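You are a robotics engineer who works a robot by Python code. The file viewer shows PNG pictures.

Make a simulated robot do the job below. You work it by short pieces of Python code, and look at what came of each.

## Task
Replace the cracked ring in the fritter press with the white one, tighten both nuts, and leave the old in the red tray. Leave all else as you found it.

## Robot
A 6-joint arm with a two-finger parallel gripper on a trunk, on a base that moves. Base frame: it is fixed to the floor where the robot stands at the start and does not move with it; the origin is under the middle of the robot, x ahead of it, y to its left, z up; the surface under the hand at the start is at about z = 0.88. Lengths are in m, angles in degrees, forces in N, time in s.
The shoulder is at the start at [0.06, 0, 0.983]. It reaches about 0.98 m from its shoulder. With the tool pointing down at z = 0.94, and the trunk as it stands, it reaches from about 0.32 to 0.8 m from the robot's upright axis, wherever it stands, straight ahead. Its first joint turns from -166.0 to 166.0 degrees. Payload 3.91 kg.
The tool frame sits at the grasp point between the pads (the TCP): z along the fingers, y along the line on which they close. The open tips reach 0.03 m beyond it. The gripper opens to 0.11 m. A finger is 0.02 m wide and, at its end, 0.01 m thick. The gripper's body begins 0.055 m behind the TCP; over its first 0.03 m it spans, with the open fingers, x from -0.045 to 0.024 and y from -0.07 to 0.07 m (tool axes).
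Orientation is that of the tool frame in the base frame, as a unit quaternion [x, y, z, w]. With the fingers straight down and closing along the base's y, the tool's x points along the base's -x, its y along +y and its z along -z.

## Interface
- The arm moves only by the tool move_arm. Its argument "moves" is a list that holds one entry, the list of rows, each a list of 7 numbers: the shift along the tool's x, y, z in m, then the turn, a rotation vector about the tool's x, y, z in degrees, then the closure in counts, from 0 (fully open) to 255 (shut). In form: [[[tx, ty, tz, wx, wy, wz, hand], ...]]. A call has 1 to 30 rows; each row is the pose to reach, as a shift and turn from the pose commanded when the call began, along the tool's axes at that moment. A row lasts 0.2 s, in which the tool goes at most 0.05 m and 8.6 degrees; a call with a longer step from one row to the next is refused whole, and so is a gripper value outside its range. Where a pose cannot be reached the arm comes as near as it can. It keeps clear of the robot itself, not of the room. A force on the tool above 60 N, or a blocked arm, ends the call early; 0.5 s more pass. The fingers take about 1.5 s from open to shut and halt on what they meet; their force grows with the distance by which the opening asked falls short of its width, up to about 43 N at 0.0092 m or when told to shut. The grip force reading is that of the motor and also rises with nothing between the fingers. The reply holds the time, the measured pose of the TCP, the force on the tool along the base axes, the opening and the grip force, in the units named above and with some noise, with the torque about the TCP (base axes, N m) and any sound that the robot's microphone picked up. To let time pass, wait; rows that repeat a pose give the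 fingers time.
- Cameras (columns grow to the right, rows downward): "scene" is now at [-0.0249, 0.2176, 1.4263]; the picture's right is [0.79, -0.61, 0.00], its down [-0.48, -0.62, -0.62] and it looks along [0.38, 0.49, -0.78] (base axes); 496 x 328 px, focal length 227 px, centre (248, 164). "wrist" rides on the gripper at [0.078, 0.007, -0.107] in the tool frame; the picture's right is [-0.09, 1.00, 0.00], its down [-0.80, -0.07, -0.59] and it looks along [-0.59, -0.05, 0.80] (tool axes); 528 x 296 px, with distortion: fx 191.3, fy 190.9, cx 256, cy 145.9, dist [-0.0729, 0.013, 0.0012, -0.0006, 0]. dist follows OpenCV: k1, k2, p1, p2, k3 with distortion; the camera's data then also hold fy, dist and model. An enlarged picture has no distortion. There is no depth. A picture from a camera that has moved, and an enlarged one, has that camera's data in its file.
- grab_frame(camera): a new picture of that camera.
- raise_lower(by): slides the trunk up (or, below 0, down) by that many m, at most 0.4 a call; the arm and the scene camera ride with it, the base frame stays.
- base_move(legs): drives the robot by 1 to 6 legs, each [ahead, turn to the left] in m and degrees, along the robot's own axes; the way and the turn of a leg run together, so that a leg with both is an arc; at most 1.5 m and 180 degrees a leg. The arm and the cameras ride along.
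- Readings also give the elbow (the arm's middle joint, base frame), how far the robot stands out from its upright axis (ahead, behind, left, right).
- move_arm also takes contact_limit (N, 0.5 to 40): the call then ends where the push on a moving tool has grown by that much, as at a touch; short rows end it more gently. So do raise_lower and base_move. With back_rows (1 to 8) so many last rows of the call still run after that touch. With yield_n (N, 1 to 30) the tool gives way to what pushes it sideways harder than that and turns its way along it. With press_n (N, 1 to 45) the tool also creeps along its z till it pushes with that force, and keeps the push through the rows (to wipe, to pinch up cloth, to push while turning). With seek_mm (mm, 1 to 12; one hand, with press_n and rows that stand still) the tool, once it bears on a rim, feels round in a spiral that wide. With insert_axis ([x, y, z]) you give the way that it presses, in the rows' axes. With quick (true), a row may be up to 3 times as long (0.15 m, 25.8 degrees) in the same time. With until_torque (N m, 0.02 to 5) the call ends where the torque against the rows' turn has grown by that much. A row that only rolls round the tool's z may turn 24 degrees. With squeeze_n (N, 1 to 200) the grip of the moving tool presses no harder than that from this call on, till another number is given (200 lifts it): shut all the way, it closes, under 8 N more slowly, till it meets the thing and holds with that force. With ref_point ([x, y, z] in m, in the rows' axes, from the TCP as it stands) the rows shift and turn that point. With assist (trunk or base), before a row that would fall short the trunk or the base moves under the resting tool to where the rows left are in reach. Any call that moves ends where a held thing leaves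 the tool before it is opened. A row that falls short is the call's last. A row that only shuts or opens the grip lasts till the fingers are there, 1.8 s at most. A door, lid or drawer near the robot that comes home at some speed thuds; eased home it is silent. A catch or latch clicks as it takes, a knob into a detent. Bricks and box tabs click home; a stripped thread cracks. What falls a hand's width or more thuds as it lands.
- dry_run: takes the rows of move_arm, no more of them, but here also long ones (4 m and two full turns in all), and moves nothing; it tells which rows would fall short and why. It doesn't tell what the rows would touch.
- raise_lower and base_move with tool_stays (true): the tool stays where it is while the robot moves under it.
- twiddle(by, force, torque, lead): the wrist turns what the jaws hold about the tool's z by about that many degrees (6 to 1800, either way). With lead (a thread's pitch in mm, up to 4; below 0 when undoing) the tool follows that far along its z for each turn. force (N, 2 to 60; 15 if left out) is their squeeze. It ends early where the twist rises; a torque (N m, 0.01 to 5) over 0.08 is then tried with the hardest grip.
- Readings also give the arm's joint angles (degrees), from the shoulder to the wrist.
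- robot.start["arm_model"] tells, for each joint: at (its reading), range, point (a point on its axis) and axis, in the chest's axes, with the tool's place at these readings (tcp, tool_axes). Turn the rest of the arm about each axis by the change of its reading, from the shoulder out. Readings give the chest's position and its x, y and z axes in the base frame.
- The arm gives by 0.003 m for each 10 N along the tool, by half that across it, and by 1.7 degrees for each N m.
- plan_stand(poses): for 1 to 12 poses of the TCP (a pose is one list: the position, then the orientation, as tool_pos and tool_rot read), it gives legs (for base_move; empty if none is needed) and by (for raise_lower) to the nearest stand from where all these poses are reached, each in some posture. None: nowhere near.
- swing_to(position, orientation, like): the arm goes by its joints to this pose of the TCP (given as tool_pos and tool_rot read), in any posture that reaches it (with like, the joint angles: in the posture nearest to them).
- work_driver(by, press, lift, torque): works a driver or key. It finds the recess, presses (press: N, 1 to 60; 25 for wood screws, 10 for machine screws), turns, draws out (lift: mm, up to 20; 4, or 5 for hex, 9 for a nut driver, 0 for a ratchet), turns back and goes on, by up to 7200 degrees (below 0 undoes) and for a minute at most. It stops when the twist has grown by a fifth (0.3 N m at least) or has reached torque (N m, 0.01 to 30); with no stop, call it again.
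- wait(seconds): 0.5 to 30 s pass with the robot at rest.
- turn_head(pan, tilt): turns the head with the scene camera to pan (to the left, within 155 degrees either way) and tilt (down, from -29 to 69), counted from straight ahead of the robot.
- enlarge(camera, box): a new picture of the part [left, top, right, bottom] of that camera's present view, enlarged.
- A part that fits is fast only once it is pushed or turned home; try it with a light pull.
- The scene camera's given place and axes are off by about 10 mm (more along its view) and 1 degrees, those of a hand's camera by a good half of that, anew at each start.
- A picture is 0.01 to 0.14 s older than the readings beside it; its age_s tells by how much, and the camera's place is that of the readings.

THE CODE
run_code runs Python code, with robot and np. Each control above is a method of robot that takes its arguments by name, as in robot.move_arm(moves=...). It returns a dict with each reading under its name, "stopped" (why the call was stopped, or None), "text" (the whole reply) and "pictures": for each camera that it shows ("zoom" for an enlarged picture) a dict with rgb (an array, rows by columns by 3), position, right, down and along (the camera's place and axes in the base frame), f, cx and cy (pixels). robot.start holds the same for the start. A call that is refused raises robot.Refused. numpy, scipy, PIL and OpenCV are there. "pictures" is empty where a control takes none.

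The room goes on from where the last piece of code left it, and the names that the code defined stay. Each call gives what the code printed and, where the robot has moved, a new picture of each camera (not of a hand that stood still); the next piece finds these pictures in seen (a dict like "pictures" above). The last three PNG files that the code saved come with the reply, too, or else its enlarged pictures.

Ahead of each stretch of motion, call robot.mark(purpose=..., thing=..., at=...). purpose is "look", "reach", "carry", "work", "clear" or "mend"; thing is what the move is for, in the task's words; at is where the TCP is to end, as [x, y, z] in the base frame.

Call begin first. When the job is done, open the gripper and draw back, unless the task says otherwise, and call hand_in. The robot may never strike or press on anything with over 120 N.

Request:
begin()

```text
The code runs in /workdir/runs/start0.
time: 0.0
tool_pos: [0.4182, 0.0985, 1.0752]
tool_rot: [0.0, 1.0, 0.001, 0.0]
wrist_force: [0.0, -0.8, 0.1]
moment: [0.0, 0.01, 0.0]
width: 0.1098
grasp_force: 0.1
joint angles: [-15.4, -3.4, 0.0, 115.4, 0.0, 68.0, 15.4]
elbow: [0.0751, 0.0038, 1.3843]
trunk travel left (down, up): [-0.408, 0.202]
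robot x, y, heading: [-0.0014, -0.0005, 0.2]
stands out: [0.467, 0.26, 0.281, 0.263]
chest position: [-0.0001, 0.0005, 0.9832]
chest axes: [[1.0, 0.0, 0.0], [0.0, 1.0, 0.0], [0.0, 0.0, 1.0]]
head pan, tilt: [52.7, 51.6]
at 0 s; pictures: scene, wrist
```

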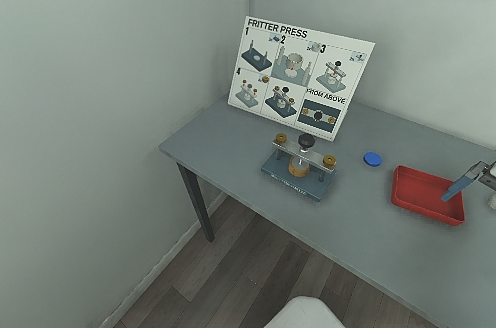

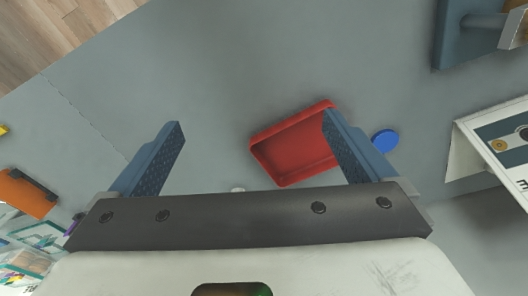

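```python
from PIL import Image
import json
print({k:v for k,v in robot.start.items() if k not in('pictures',)})
for k,v in robot.start['pictures'].items():
    print(k,{a:b for a,b in v.items() if a!='rgb'})
r=robot.enlarge(camera='scene',box=[220,5,385,145]); Image.fromarray(r['pictures']['zoom']['rgb']).save('a.png')
print({a:b for a,b in r['pictures']['zoom'].items() if a!='rgb'}, r['pictures']['zoom']['rgb'].shape)
r=robot.enlarge(camera='scene',box=[250,125,350,205]); Image.fromarray(r['pictures']['zoom']['rgb']).save('b.png')
```

```text
{'stopped': None, 'text': 'time: 0.0\ntool_pos: [0.4182, 0.0985, 1.0752]\ntool_rot: [0.0, 1.0, 0.001, 0.0]\nwrist_force: [0.0, -0.8, 0.1]\nmoment: [0.0, 0.01, 0.0]\nwidth: 0.1098\ngrasp_force: 0.1\njoint angles: [-15.4, -3.4, 0.0, 115.4, 0.0, 68.0, 15.4]\nelbow: [0.0751, 0.0038, 1.3843]\ntrunk travel left (down, up): [-0.408, 0.202]\nrobot x, y, heading: [-0.0014, -0.0005, 0.2]\nstands out: [0.467, 0.26, 0.281, 0.263]\nchest position: [-0.0001, 0.0005, 0.9832]\nchest axes: [[1.0, 0.0, 0.0], [0.0, 1.0, 0.0], [0.0, 0.0, 1.0]]\nhead pan, tilt: [52.7, 51.6]', 'time': 0.0, 'tool_pos': [0.4182, 0.0985, 1.0752], 'tool_rot': [0.0, 1.0, 0.001, 0.0], 'wrist_force': [0.0, -0.8, 0.1], 'moment': [0.0, 0.01, 0.0], 'width': 0.1098, 'grasp_force': 0.1, 'joint angles': [-15.4, -3.4, 0.0, 115.4, 0.0, 68.0, 15.4], 'elbow': [0.0751, 0.0038, 1.3843], 'trunk travel left (down, up)': [-0.408, 0.202], 'robot x, y, heading': [-0.0014, -0.0005, 0.2], 'stands out': [0.467, 0.26, 0.281, 0.263], 'chest position': [-0.0001, 0.0005, 0.9832], 'chest axes': [[1.0, 0.0, 0.0], [0.0, 1.0, 0.0], [0.0, 0.0, 1.0]], 'head pan, tilt': [52.7, 51.6], 'arm_model': {'at': [-15.4, -3.39, 0.0, 115.43, 0.0, 67.96, 15.4], 'range': [[-164.0, 164.0], [-84.0, 118.0], [0.0, 0.0], [2.0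, 147.0], [-164.0, 164.0], [-115.0, 115.0], [-172.0, 172.0]], 'point': [[0.06, 0.0, -0.1598], [0.06, 0.0, 0.0002], [0.0531, -0.0019, 0.1199], [0.0735, 0.0037, 0.4017], [0.193, 0.0366, 0.3923], [0.4179, 0.0986, 0.2979], [0.4179, 0.0986, 0.2279]], 'axis': [[0.0, 0.0, -1.0], [-0.2656, 0.9641, 0.0], [0.0, 0.0, 0.0], [-0.2656, 0.9641, 0.0], [0.8936, 0.2462, -0.3752], [-0.2656, 0.9641, 0.0], [0.0001, 0.0, -1.0]], 'slides': [False, False, False, False, False, False, False], 'tcp': [0.4179, 0.0986, 0.0929], 'tool_axes': [[-1.0, -0.0001, -0.0001], [-0.0001, 1.0, 0.0], [0.0001, 0.0, -1.0]]}}
scene {'position': array([-0.0249,  0.2176,  1.4263]), 'right': array([ 0.7949, -0.6067,  0.    ]), 'down': array([-0.4753, -0.6228, -0.6215]), 'along': array([ 0.377 ,  0.494 , -0.7834]), 'f': 227.0, 'cx': 248.0, 'cy': 164.0, 'age_s': 0.031}
wrist {'position': array([0.3401, 0.1054, 1.1835]), 'right': array([8.810e-02, 9.961e-01, 6.000e-04]), 'down': array([ 0.8007, -0.0713,  0.5949]), 'along': array([ 0.5926, -0.0519, -0.8038]), 'f': 191.3, 'cx': 256.0, 'cy': 145.9, 'fy': 190.9, 'dist': array([-0.0729,  0.013 ,  0.0012, -0.0006,  0.    ]), 'model': 'radial', 'age_s': 0.043}
{'position': array([-0.0249,  0.2176,  1.4263]), 'right': array([ 0.7949, -0.6067,  0.    ]), 'down': array([-0.4753, -0.6228, -0.6215]), 'along': array([ 0.377 ,  0.494 , -0.7834]), 'f': 531.9, 'cx': 120.3, 'cy': 372.5, 'age_s': 0.031} (328, 496, 3)
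at 0 s; pictures: a.png, b.png
```

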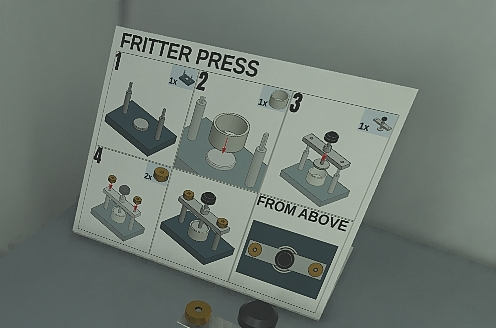

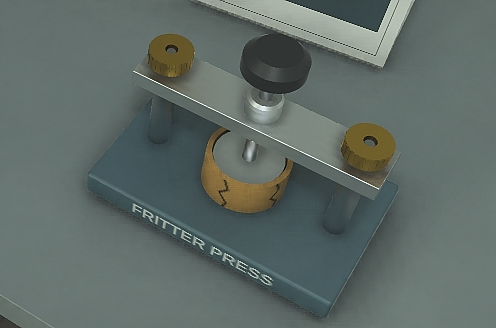

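```python
def zoom(cam,box,name=None,scale=2):
    r=robot.enlarge(camera=cam,box=box); p=r['pictures']['zoom']
    if name:
        im=Image.fromarray(p['rgb']); im=im.resize((im.width*scale,im.height*scale),Image.LANCZOS); im.save(name)
    return p
zoom('scene',[235,20,320,85],'a.png')
zoom('scene',[295,35,380,100],'b.png')
zoom('scene',[225,65,345,140],'c.png')
```

```text
at 0 s; pictures: a.png, b.png, c.png
```

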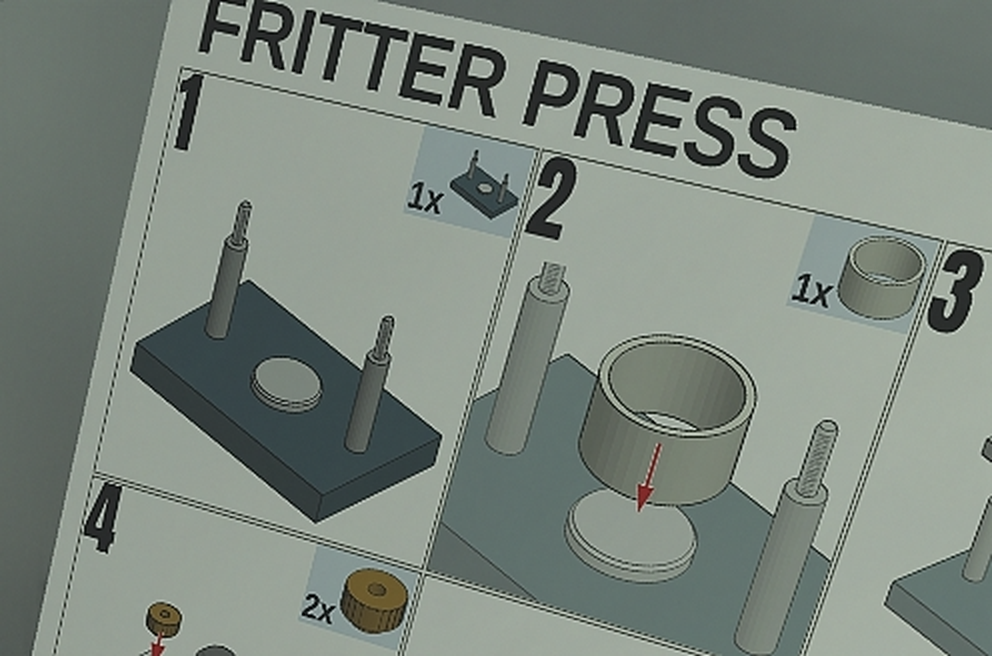

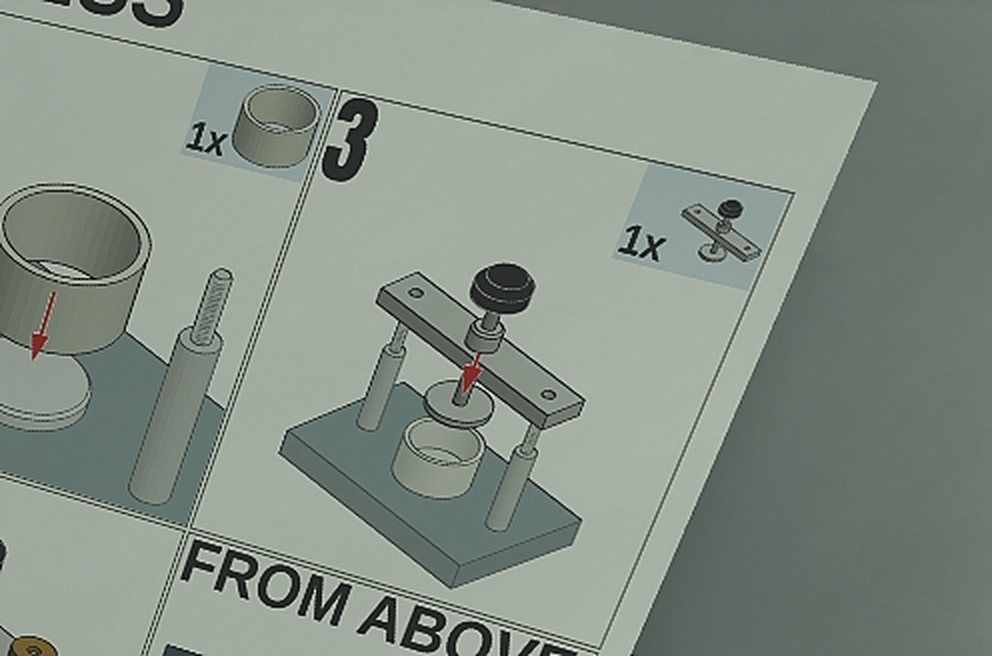

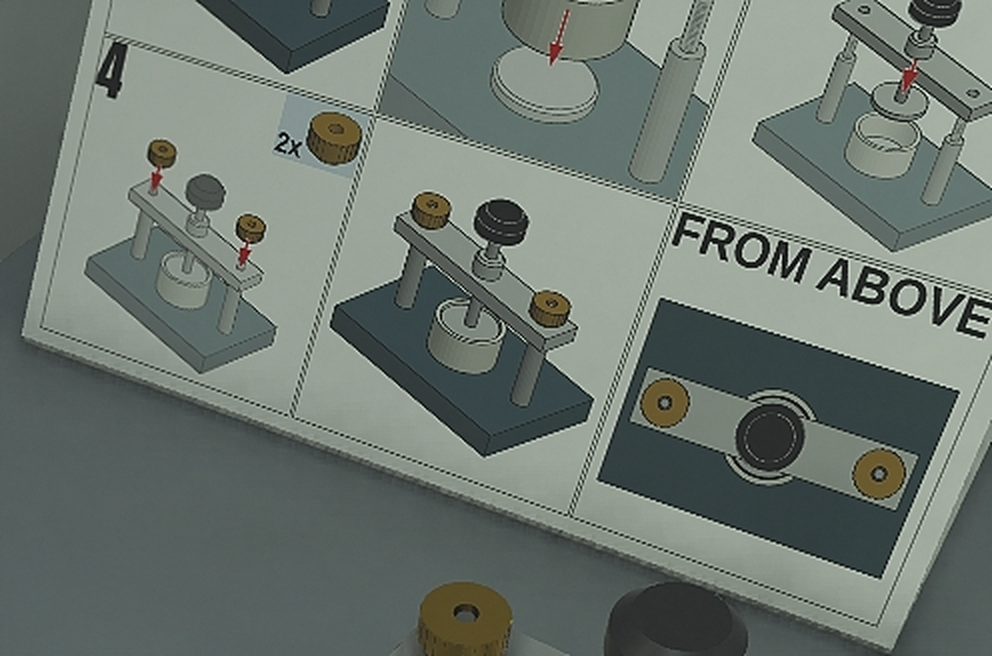

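```python
S0=robot.grab_frame(camera='scene')['pictures']['scene']
Z0=zoom('scene',[258,130,342,205])
robot.mark(purpose='look',thing='white ring and table',at=robot.start['tool_pos'])
r=robot.turn_head(pan=10,tilt=48)
print(r['text'])
def big(p,name,scale=2):
    im=Image.fromarray(p['rgb']); im=im.resize((im.width*scale,im.height*scale),Image.LANCZOS); im.save(name)
S1=robot.grab_frame(camera='scene')['pictures']['scene']
big(S1,'a.png')
```

```text
time: 1.5
tool_pos: [0.4182, 0.0985, 1.0752]
tool_rot: [0.0, 1.0, 0.001, 0.0]
wrist_force: [0.5, -0.3, 1.1]
moment: [-0.03, 0.0, -0.03]
width: 0.1098
grasp_force: 0.0
joint angles: [-15.4, -3.4, 0.0, 115.4, 0.0, 68.0, 15.4]
elbow: [0.0751, 0.0038, 1.3843]
trunk travel left (down, up): [-0.408, 0.202]
robot x, y, heading: [-0.0014, -0.0005, 0.2]
stands out: [0.467, 0.26, 0.263, 0.263]
chest position: [-0.0001, 0.0005, 0.9832]
chest axes: [[1.0, 0.0, 0.0], [0.0, 1.0, 0.0], [0.0, 0.0, 1.0]]
head pan, tilt: [9.9, 48.0]
at 2 s; pictures: scene, wrist, a.png
```

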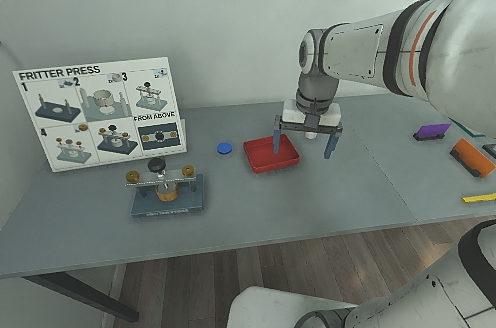

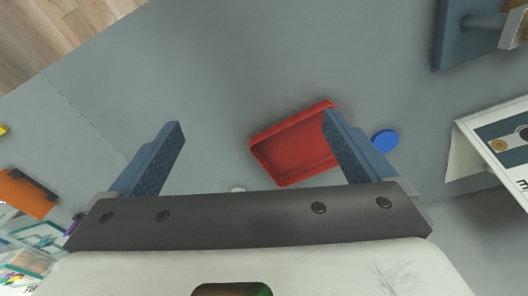

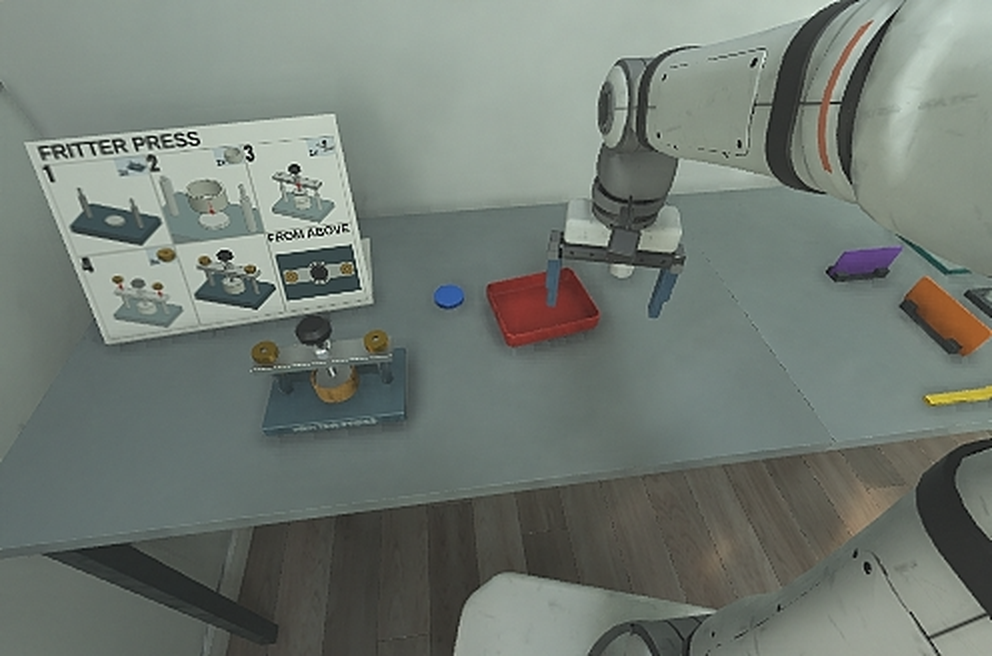

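```python
import cv2
from scipy.spatial.transform import Rotation as Rot
def ray(p,u,v):
    fy=p.get('fy',p['f'])
    if 'dist' in p and p['dist'] is not None:
        K=np.array([[p['f'],0,p['cx']],[0,fy,p['cy']],[0,0,1.]])
        x,y=cv2.undistortPoints(np.array([[[u,v]]],float),K,np.array(p['dist'],float))[0,0]
    else:
        x=(u-p['cx'])/p['f']; y=(v-p['cy'])/fy
    d=np.array(p['along'])+x*np.array(p['right'])+y*np.array(p['down'])
    return np.array(p['position']),d/np.linalg.norm(d)
def onz(p,u,v,z):
    o,d=ray(p,u,v); return o+d*(z-o[2])/d[2]
def proj(p,X):
    X=np.atleast_2d(X)-np.array(p['position'])
    c=np.stack([X@p['right'],X@p['down'],X@p['along']],1)
    x=c[:,0]/c[:,2]; y=c[:,1]/c[:,2]
    if 'dist' in p and p['dist'] is not None:
        k1,k2,p1,p2,k3=p['dist']; r2=x*x+y*y; k=1+k1*r2+k2*r2**2+k3*r2**3
        x,y=x*k+2*p1*x*y+p2*(r2+2*x*x), y*k+p1*(r2+2*y*y)+2*p2*x*y
    return np.stack([p['f']*x+p['cx'],p.get('fy',p['f'])*y+p['cy']],1)
def tri(rays):
    A=np.zeros((3,3));b=np.zeros(3)
    for o,d in rays:
        M=np.eye(3)-np.outer(d,d);A+=M;b+=M@o
    X=np.linalg.solve(A,b)
    return X,[np.linalg.norm(np.cross(X-o,d)) for o,d in rays]
np.set_printoptions(precision=4,suppress=True,linewidth=150)
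print({a:b for a,b in S1.items() if a!='rgb'})
for n,(u,v) in dict(baseFL=(264,436),baseFR=(407,421),baseBR=(408,355),tableF1=(0,552),tableF2=(830,441),tray1=(490,290),tray2=(570,275),tray3=(597,322),tray4=(510,346),blue=(449,298),white=(621,274),postL=(107,343),postR=(373,302),tableB=(500,208),tableB2=(760,190)).items():
    print(n,onz(S1,u/2,v/2,0.88))
Z1=zoom('scene',[120,150,215,222],'a.png')
Zt=zoom('scene',[210,110,340,185],'b.png')
big(Z0,'c.png')
print({a:b for a,b in Z1.items() if a!='rgb'},Z1['rgb'].shape)
print({a:b for a,b in Z0.items() if a!='rgb'},Z0['rgb'].shape)
```

```text
{'position': array([0.0112, 0.1654, 1.4318]), 'right': array([ 0.1727, -0.985 ,  0.    ]), 'down': array([-0.7316, -0.1283, -0.6695]), 'along': array([ 0.6595,  0.1156, -0.7428]), 'f': 227.0, 'cx': 248.0, 'cy': 164.0, 'age_s': 0.038}
baseFL [0.2542 0.5253 0.88  ]
baseFR [0.3096 0.3425 0.88  ]
baseBR [0.4219 0.3761 0.88  ]
tableF1 [0.0677 0.7456 0.88  ]
tableF2 [ 0.378  -0.2235  0.88  ]
tray1 [0.5885 0.2774 0.88  ]
tray2 [0.653  0.1405 0.88  ]
tray3 [0.5432 0.0888 0.88  ]
tray4 [0.4672 0.2229 0.88  ]
blue [0.5562 0.344  0.88  ]
white [0.6719 0.0486 0.88  ]
postL [0.3628 0.8546 0.88  ]
postR [0.524  0.4707 0.88  ]
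tableB [0.8444 0.3027 0.88  ]
tableB2 [ 1.0163 -0.2625  0.88  ]
{'position': array([0.0112, 0.1654, 1.4318]), 'right': array([ 0.1727, -0.985 ,  0.    ]), 'down': array([-0.7316, -0.1283, -0.6695]), 'along': array([ 0.6595,  0.1156, -0.7428]), 'f': 1034.3, 'cx': 614.7, 'cy': 63.8, 'age_s': 0.038} (328, 496, 3)
{'position': array([-0.0249,  0.2176,  1.4263]), 'right': array([ 0.7949, -0.6067,  0.    ]), 'down': array([-0.4753, -0.6228, -0.6215]), 'along': array([ 0.377 ,  0.494 , -0.7834]), 'f': 992.9, 'cx': 20.6, 'cy': 148.7, 'age_s': 0.031} (328, 496, 3)
at 2 s; pictures: a.png, b.png, c.png
```

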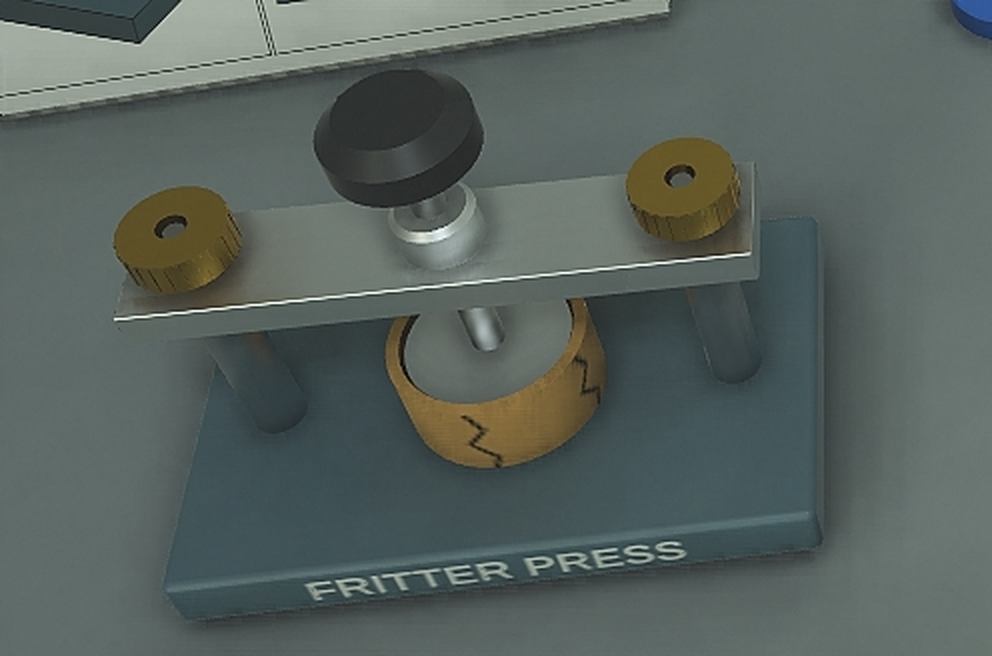

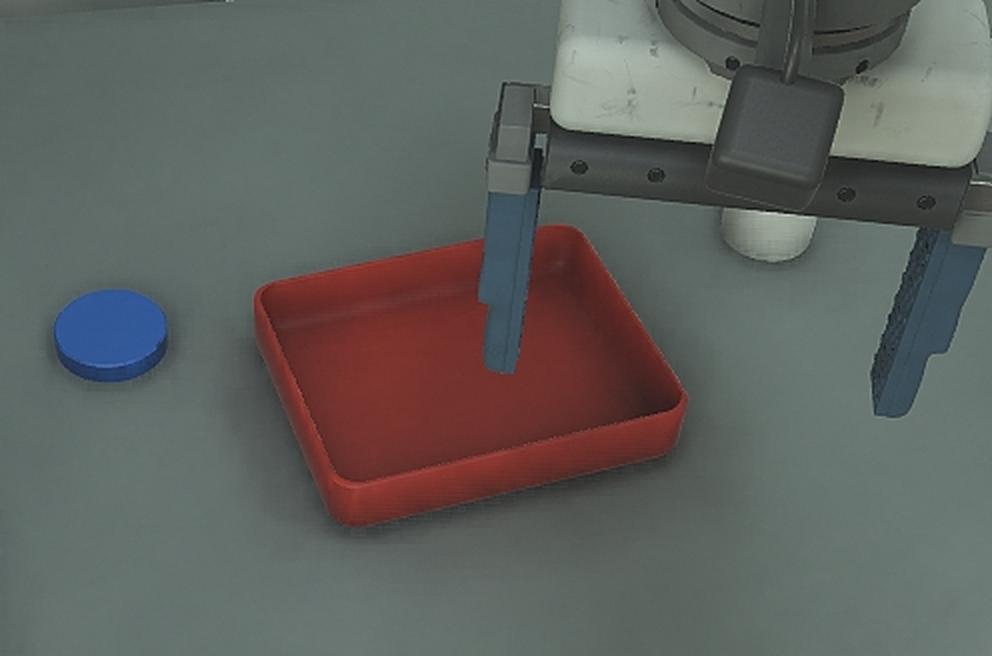

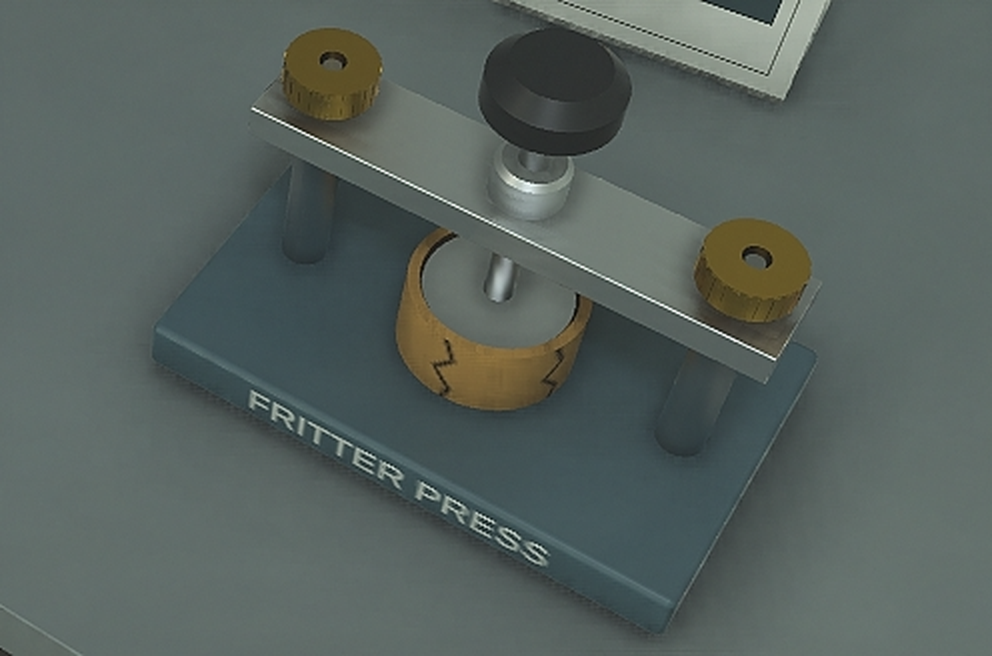

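```python
def h(u): return (u-0.5)/2   # pixel in 2x picture -> pixel
def vert(p,base,u,v):
    o,d=ray(p,u,v); t=((base[:2]-o[:2])@d[:2])/(d[:2]@d[:2]); return o+t*d
for P,pts in ((Z1,dict(cb=(820,548),ct=(815,513),pR=(733,362),nR=(680,176),pL=(279,411),nL=(171,226),knob=(391,109))),(Z0,dict(cb=(662,637),ct=(672,605),pR=(682,434),nR=(757,257),pL=(305,244),nL=(333,61),knob=(562,63)))):
    cb=onz(P,*map(h,pts['cb']),0.88); ct=vert(P,cb,*map(h,pts['ct'])); print(cb,ct)
    N=[]
    for s in 'RL':
        b=onz(P,*map(h,pts['p'+s]),0.90); n=vert(P,b,*map(h,pts['n'+s])); print(s,b,n);N.append(n)
    print(np.linalg.norm(N[0]-N[1]),vert(P,(N[0]+N[1])/2,*map(h,pts['knob'])))
W0=robot.grab_frame(camera='wrist')['pictures']['wrist']
big(W0,'a.png')
W0z=zoom('wrist',[400,0,528,90],'b.png')
zoom('scene',[395,95,496,215],'c.png');
```

```text
[0.3106 0.3442 0.88  ] [0.3113 0.343  0.8992]
R [0.359  0.3848 0.9   ] [0.3595 0.384  0.9891]
L [0.3172 0.5165 0.9   ] [0.3177 0.516  0.9893]
0.1384979479995742 [0.3392 0.4494 1.0266]
[0.3093 0.3393 0.88  ] [0.3087 0.3407 0.8983]
R [0.3579 0.3805 0.9   ] [0.3575 0.3814 0.9885]
L [0.3152 0.5132 0.9   ] [0.3149 0.5135 0.9884]
0.13884974993644303 [0.3361 0.4476 1.0268]
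at 2 s; pictures: a.png, b.png, c.png
```

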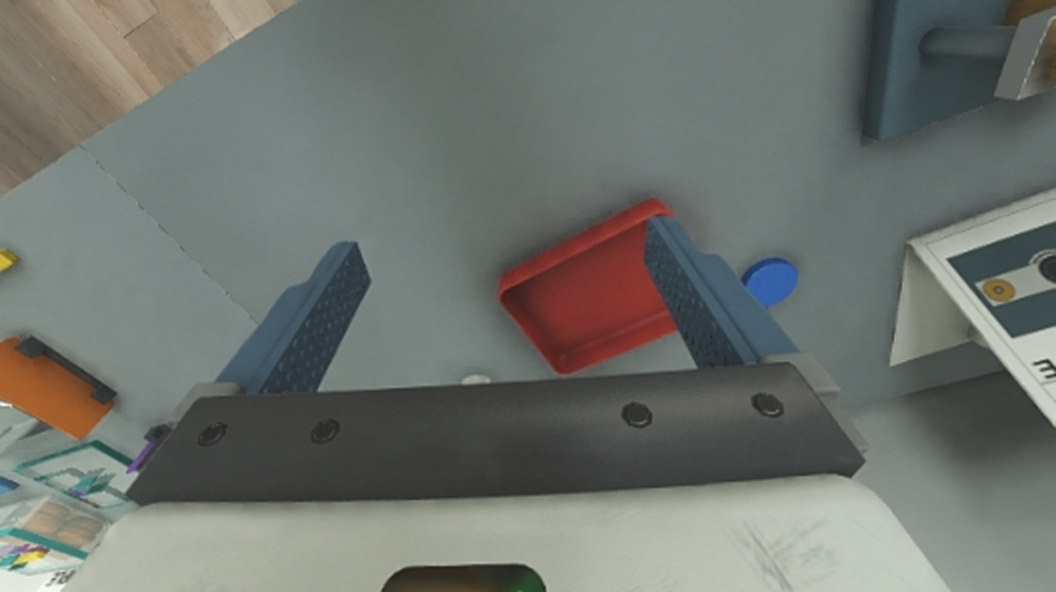

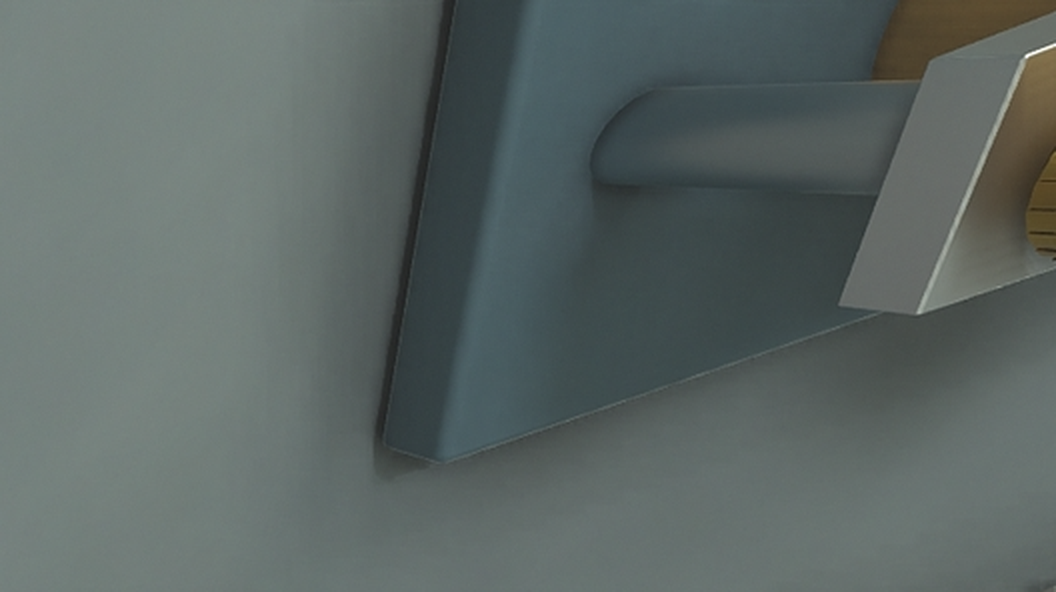

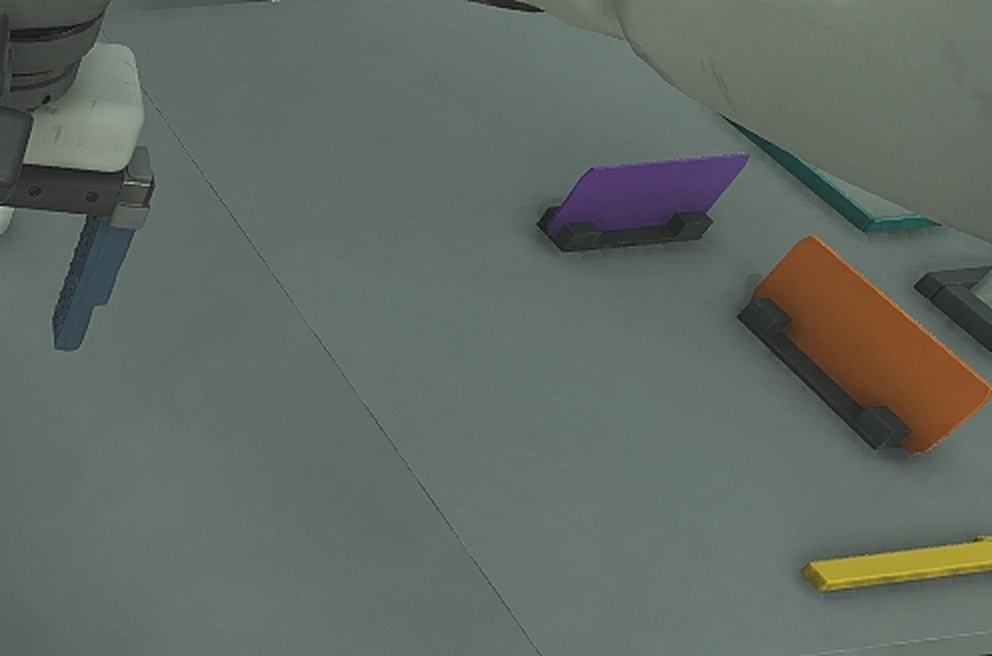

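```python
def pose(r): return np.array(r['tool_pos']),Rot.from_quat(r['tool_rot'])
r0=robot.grab_frame(camera='wrist'); print(r0.keys())
FL=zoom('wrist',[120,110,208,175],'a.png')
FR=zoom('wrist',[300,100,388,165],'b.png')
FS=zoom('scene',[264,110,346,165],'c.png')
p,R=pose(robot.start)
for P,n in ((FL,'FL'),(FR,'FR'),(FS,'FS')):
    print(n,P['f'],P['cx'],P['cy'],P['rgb'].shape)
    for sy in (-1,1):
        for x in (0.01,-0.01):
            for y in (0.055,0.065):
                print(sy,x,y,proj(P,p+R.apply([x,sy*y,0.03]))[0]*2+0.5)
```

```text
dict_keys(['stopped', 'text', 'taken', 'pictures'])
FL 837.3 678.5 164.2 (296, 528, 3)
-1 0.01 0.055 [755.2157  75.7598]
-1 0.01 0.065 [649.9184  84.189 ]
-1 -0.01 0.055 [815.7475 254.6582]
-1 -0.01 0.065 [717.7202 261.9174]
1 0.01 0.055 [1963.4217  -20.9587]
1 0.01 0.065 [2078.011   -30.1317]
1 -0.01 0.055 [1937.1088  171.618 ]
1 -0.01 0.065 [2043.1353  163.7665]
FR 836.2 -133.1 209.8 (296, 528, 3)
-1 0.01 0.055 [-867.193   167.2924]
-1 0.01 0.065 [-972.352   175.7105]
-1 -0.01 0.055 [-806.7408  345.9558]
-1 -0.01 0.065 [-904.6393  353.2054]
1 0.01 0.055 [339.4257  70.701 ]
1 0.01 0.065 [453.8645  61.54  ]
1 -0.01 0.055 [313.1473 263.0247]
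1 -0.01 0.065 [419.0346 255.1834]
FS 1354.0 -91.9 322.0 (328, 496, 3)
-1 0.01 0.055 [771.2295 563.9621]
-1 0.01 0.065 [823.2353 570.3661]
-1 -0.01 0.055 [765.3248 493.6175]
-1 -0.01 0.065 [816.0644 499.7203]
1 0.01 0.055 [213.4723 495.2804]
1 0.01 0.065 [164.0325 489.1924]
1 -0.01 0.055 [220.8199 428.1261]
1 -0.01 0.065 [172.5258 422.3175]
at 2 s; pictures: a.png, b.png, c.png
```

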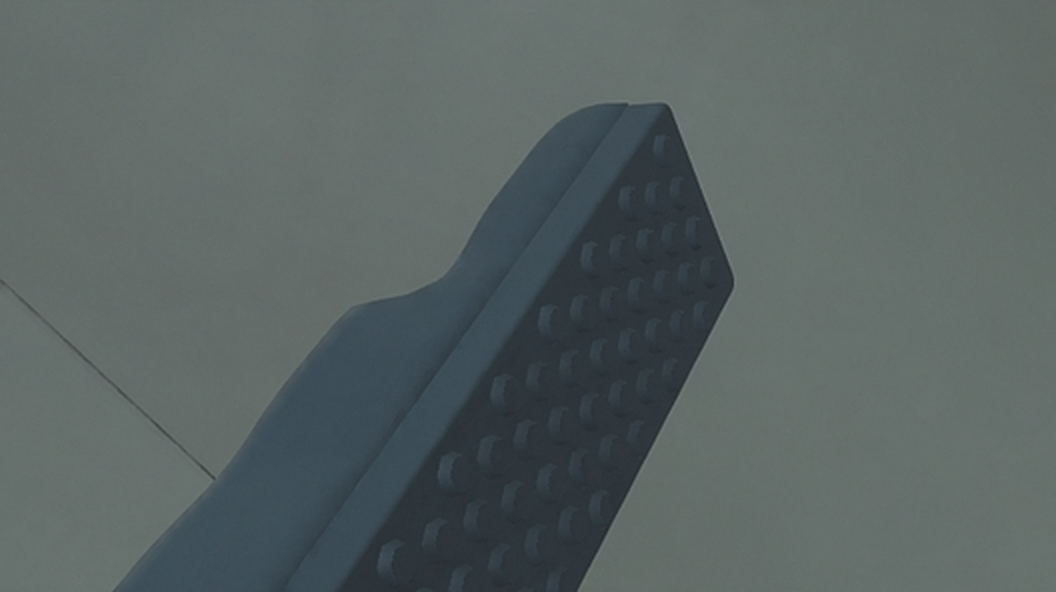

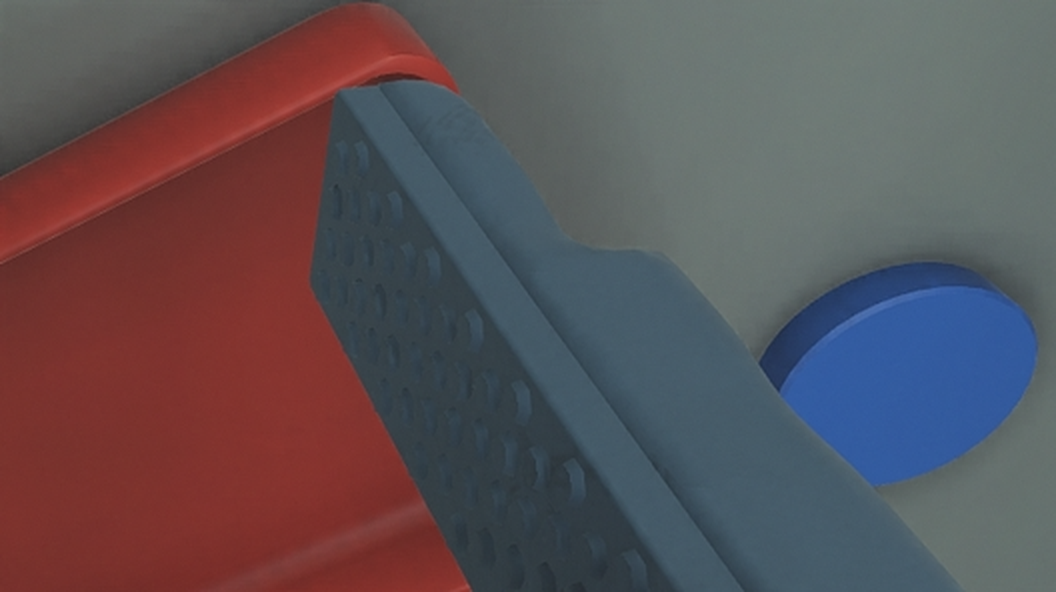

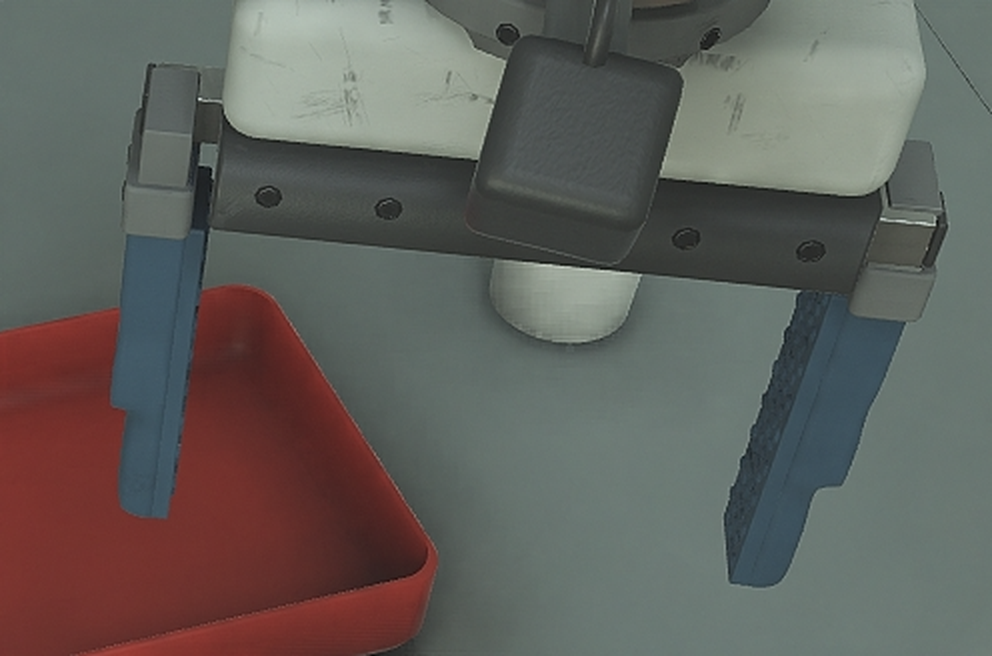

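```python
R0=Rot.from_quat([0,1,0,0])
def Ry(psi): return Rot.from_euler('z',psi,degrees=True)*R0
def cnt(w): return float(np.clip(round(255*(1-w/0.11)),0,255))
ST=dict(p=np.array(robot.start['tool_pos']),R=Rot.from_quat(robot.start['tool_rot']),c=0.0,last=robot.start)
def yaw_of(R):
    y=R.apply([0,1,0]); return np.degrees(np.arctan2(-y[0],y[1]))
def show(r):
    p,R=pose(r); z=R.apply([0,0,1])
    print('t',r['time'],'pos',p,'yaw %.1f'%yaw_of(R),'lean',np.degrees(z[:2]).round(2),'F',r['wrist_force'],'M',r['moment'],'w',r['width'],'g',r['grasp_force'],'stopped:',r['stopped'])
    print('   joints',r['joint angles'],'chest',r['chest position'])
    std=('time','tool_pos','tool_rot','wrist_force','moment','width','grasp_force','joint angles','elbow','trunk travel','robot x','stands out','chest','head pan')
    for l in r['text'].split('\n'):
        if not l.startswith(std): print('   >>',l)
def sync(r):
    ST['p'],ST['R']=pose(r); ST['last']=r
def blend(pts,rad):
    pts=[np.array(q,float) for q in pts]; out=[pts[0]]
    for i in range(1,len(pts)-1):
        a,b,c=pts[i-1:i+2]; la=np.linalg.norm(b-a); lc=np.linalg.norm(c-b)
        ri=rad[i-1] if hasattr(rad,'__len__') else rad
        ra=min(ri,la*(1 if i==1 else .5)); rc=min(ri,lc*(1 if i==len(pts)-2 else .5))
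        s=b+(a-b)/la*ra; e=b+(c-b)/lc*rc
        for t in np.linspace(0,1,15): out.append((1-t)**2*s+2*t*(1-t)*b+t*t*e)
    out.append(pts[-1]); out=np.array(out)
    s=np.r_[0,np.cumsum(np.linalg.norm(np.diff(out,axis=0),axis=1))]
    return out,s
def plan(pts,yaw=None,w=None,v=0.18,rad=0.04,turn=(0,1),grip=(0,1),hold=0,nmin=2):
    p0,Rc,c0=ST['p'],ST['R'],ST['c']
    R1=Rc if yaw is None else (yaw if isinstance(yaw,Rot) else Ry(yaw)); c1=c0 if w is None else cnt(w)
    path,s=blend([p0]+list(pts),rad); L=max(s[-1],1e-9)
    rv=(Rc.inv()*R1).as_rotvec(degrees=True)
    def ss(f,ab):
        x=np.clip((f-ab[0])/(ab[1]-ab[0]),0,1); return x
    for n in range(nmin,31-hold):
        t=np.arange(1,n+1)/n; a=0.3
        f=np.where(t<a,t*t/(2*a),np.where(t>1-a,(1-a)-(1-t)**2/(2*a),t-a/2))/(1-a)
        P=np.stack([np.interp(f*L,s,path[:,k]) for k in range(3)],1)
        rows=np.c_[Rc.inv().apply(P-p0),np.outer(ss(f,turn),rv),np.round(c0+(c1-c0)*ss(f,grip))]
        d=np.diff(np.vstack([np.zeros(7),rows]),axis=0)
        dl=np.linalg.norm(d[:,:3],axis=1).max(); da=np.linalg.norm(d[:,3:6],axis=1).max()
        if dl<=min(v*0.2,0.049) and da<=8.3: break
    assert dl<=0.0495 and da<=8.5,(dl,da)
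    rows=rows.tolist(); rows+= [rows[-1]]*hold
    return rows,np.array(pts[-1],float),R1,c1
def go(pts,yaw=None,w=None,v=0.18,rad=0.04,turn=(0,1),grip=(0,1),hold=0,nmin=2,quiet=False,**kw):
    rows,p1,R1,c1=plan(pts,yaw,w,v,rad,turn,grip,hold,nmin)
    r=robot.move_arm(moves=[rows],**kw)
    ST['c']=c1; ST['last']=r
    if r['stopped'] or 'press_n' in kw or 'yield_n' in kw: sync(r)
    else: ST['p'],ST['R']=p1,R1
    if not quiet: show(r)
    return r
SHOTS={}
def shot(name,cam,X=None,half=44,box=None,save=None,scale=2):
    full=robot.grab_frame(camera=cam)['pictures'][cam]
    H,Wd=full['rgb'].shape[:2]
    if box is None:
        u,v=proj(full,X)[0]; hv=half*H/Wd
        u=np.clip(u,half,Wd-half); v=np.clip(v,hv,H-hv)
        box=[int(round(u-half)),int(round(v-hv)),int(round(u+half)),int(round(v+hv))]
    P=zoom(cam,box,save,scale); P['cam']=cam; P['tp'],P['tR']=pose(ST['last']); P['w']=ST['last']['width']; SHOTS[name]=P
    return P
for n,P,c in (('FL',FL,'wrist'),('FR',FR,'wrist'),('FS',FS,'scene'),('Z1',Z1,'scene'),('Z0',Z0,'scene'),('Zt',Zt,'scene'),('W0z',W0z,'wrist')):
    P['cam']=c;P['tp'],P['tR']=pose(robot.start);P['w']=0.11;SHOTS[n]=P
shot('W0t','wrist',box=[230,90,410,195])
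tgt=[0.362,0.372,1.105]
rows,*_=plan([tgt],yaw=17.7,w=0.052)
print(robot.dry_run(moves=[rows])['text'])
robot.mark(purpose='reach',thing='right nut',at=[0.363,0.376,1.008])
r=go([tgt],yaw=17.7,w=0.052)
shot('W1a','wrist',[0.363,0.376,0.96],half=60,save='a.png')
shot('W1b','wrist',[0.33,0.48,0.96],half=70,save='b.png')
shot('S1r','scene',[0.675,0.045,0.89],half=42,save='c.png');
```

```text
every row is in reach
t 4.3 pos [0.3633 0.3715 1.1038] yaw 17.4 lean [0. 0.] F [0.3, -0.4, 0.2] M [0.03, -0.01, -0.02] w 0.0527 g 0.1 stopped: None
   joints [-50.8, 10.9, 0.0, 94.2, 0.0, 75.0, 33.4] chest [-0.0, 0.0006, 0.9831]
   >> joints allow a turn about the tool's z of: [140.0, -200.0]
at 4 s; pictures: scene, wrist, a.png, b.png, c.png
```

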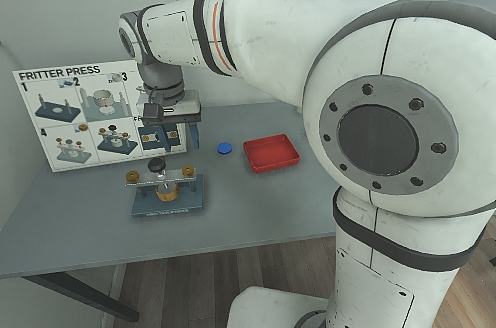

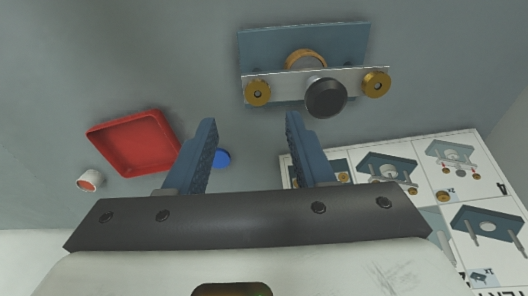

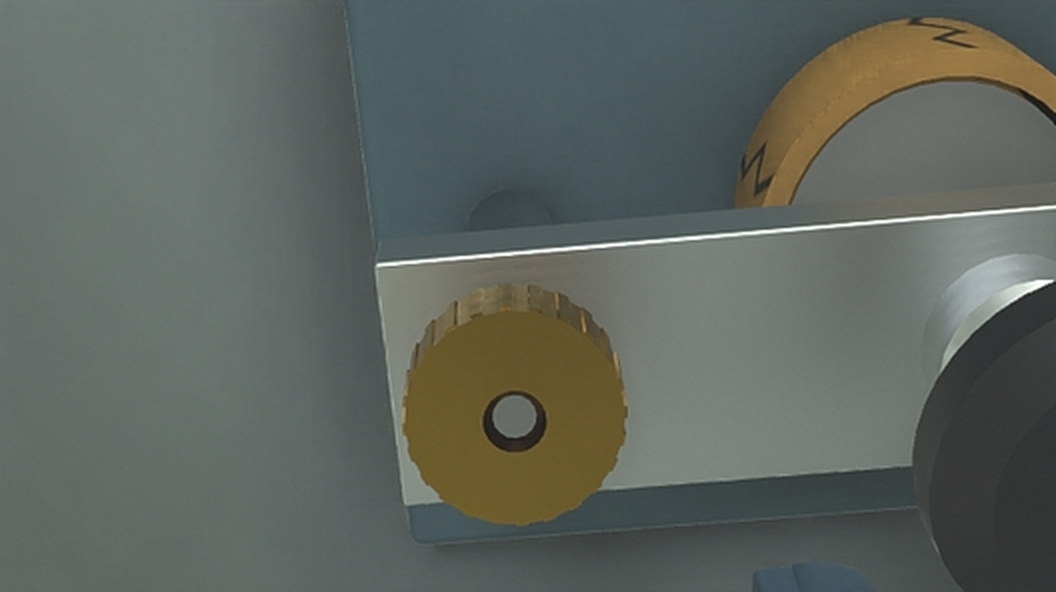

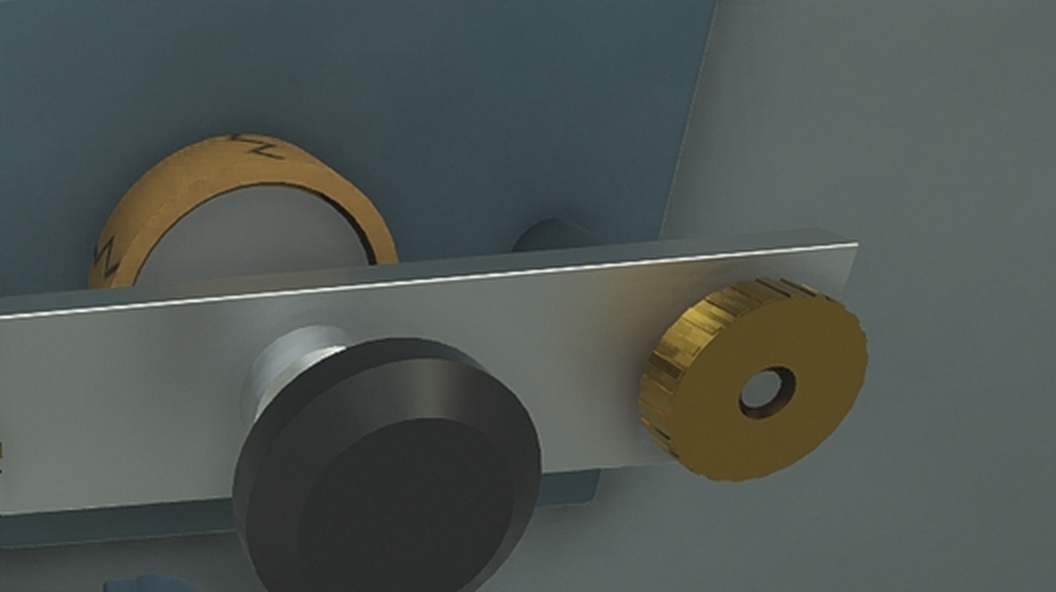

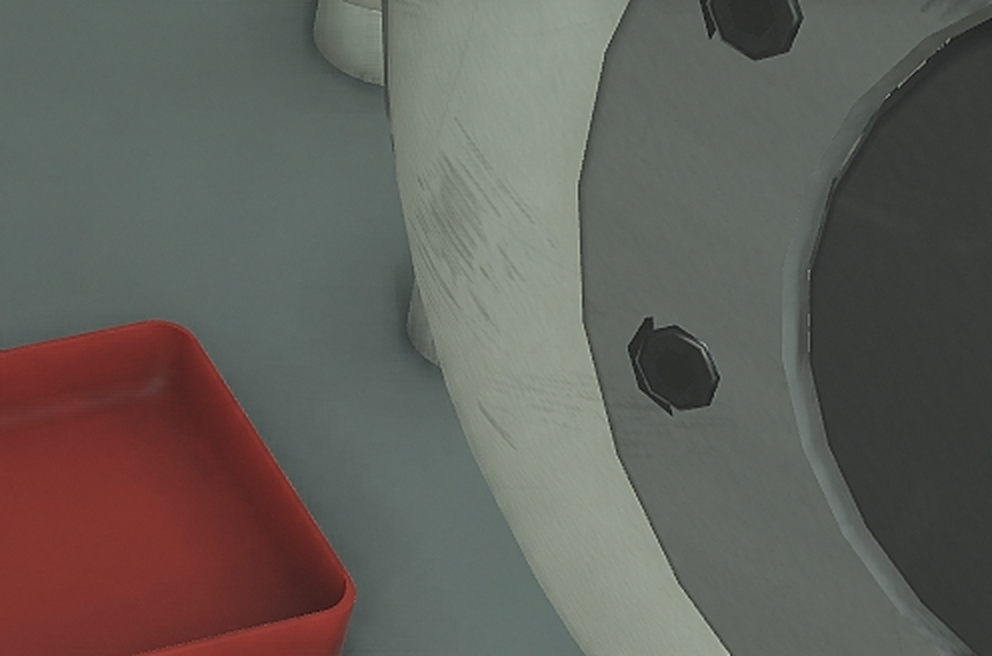

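```python
shot('W1c','wrist',box=[40,160,130,225],save='a.png')
shot('W1f','wrist',box=[190,95,320,168],save='b.png')
shot('S1f','scene',box=[140,110,222,165],save='c.png');
```

```text
at 4 s; pictures: a.png, b.png, c.png
```

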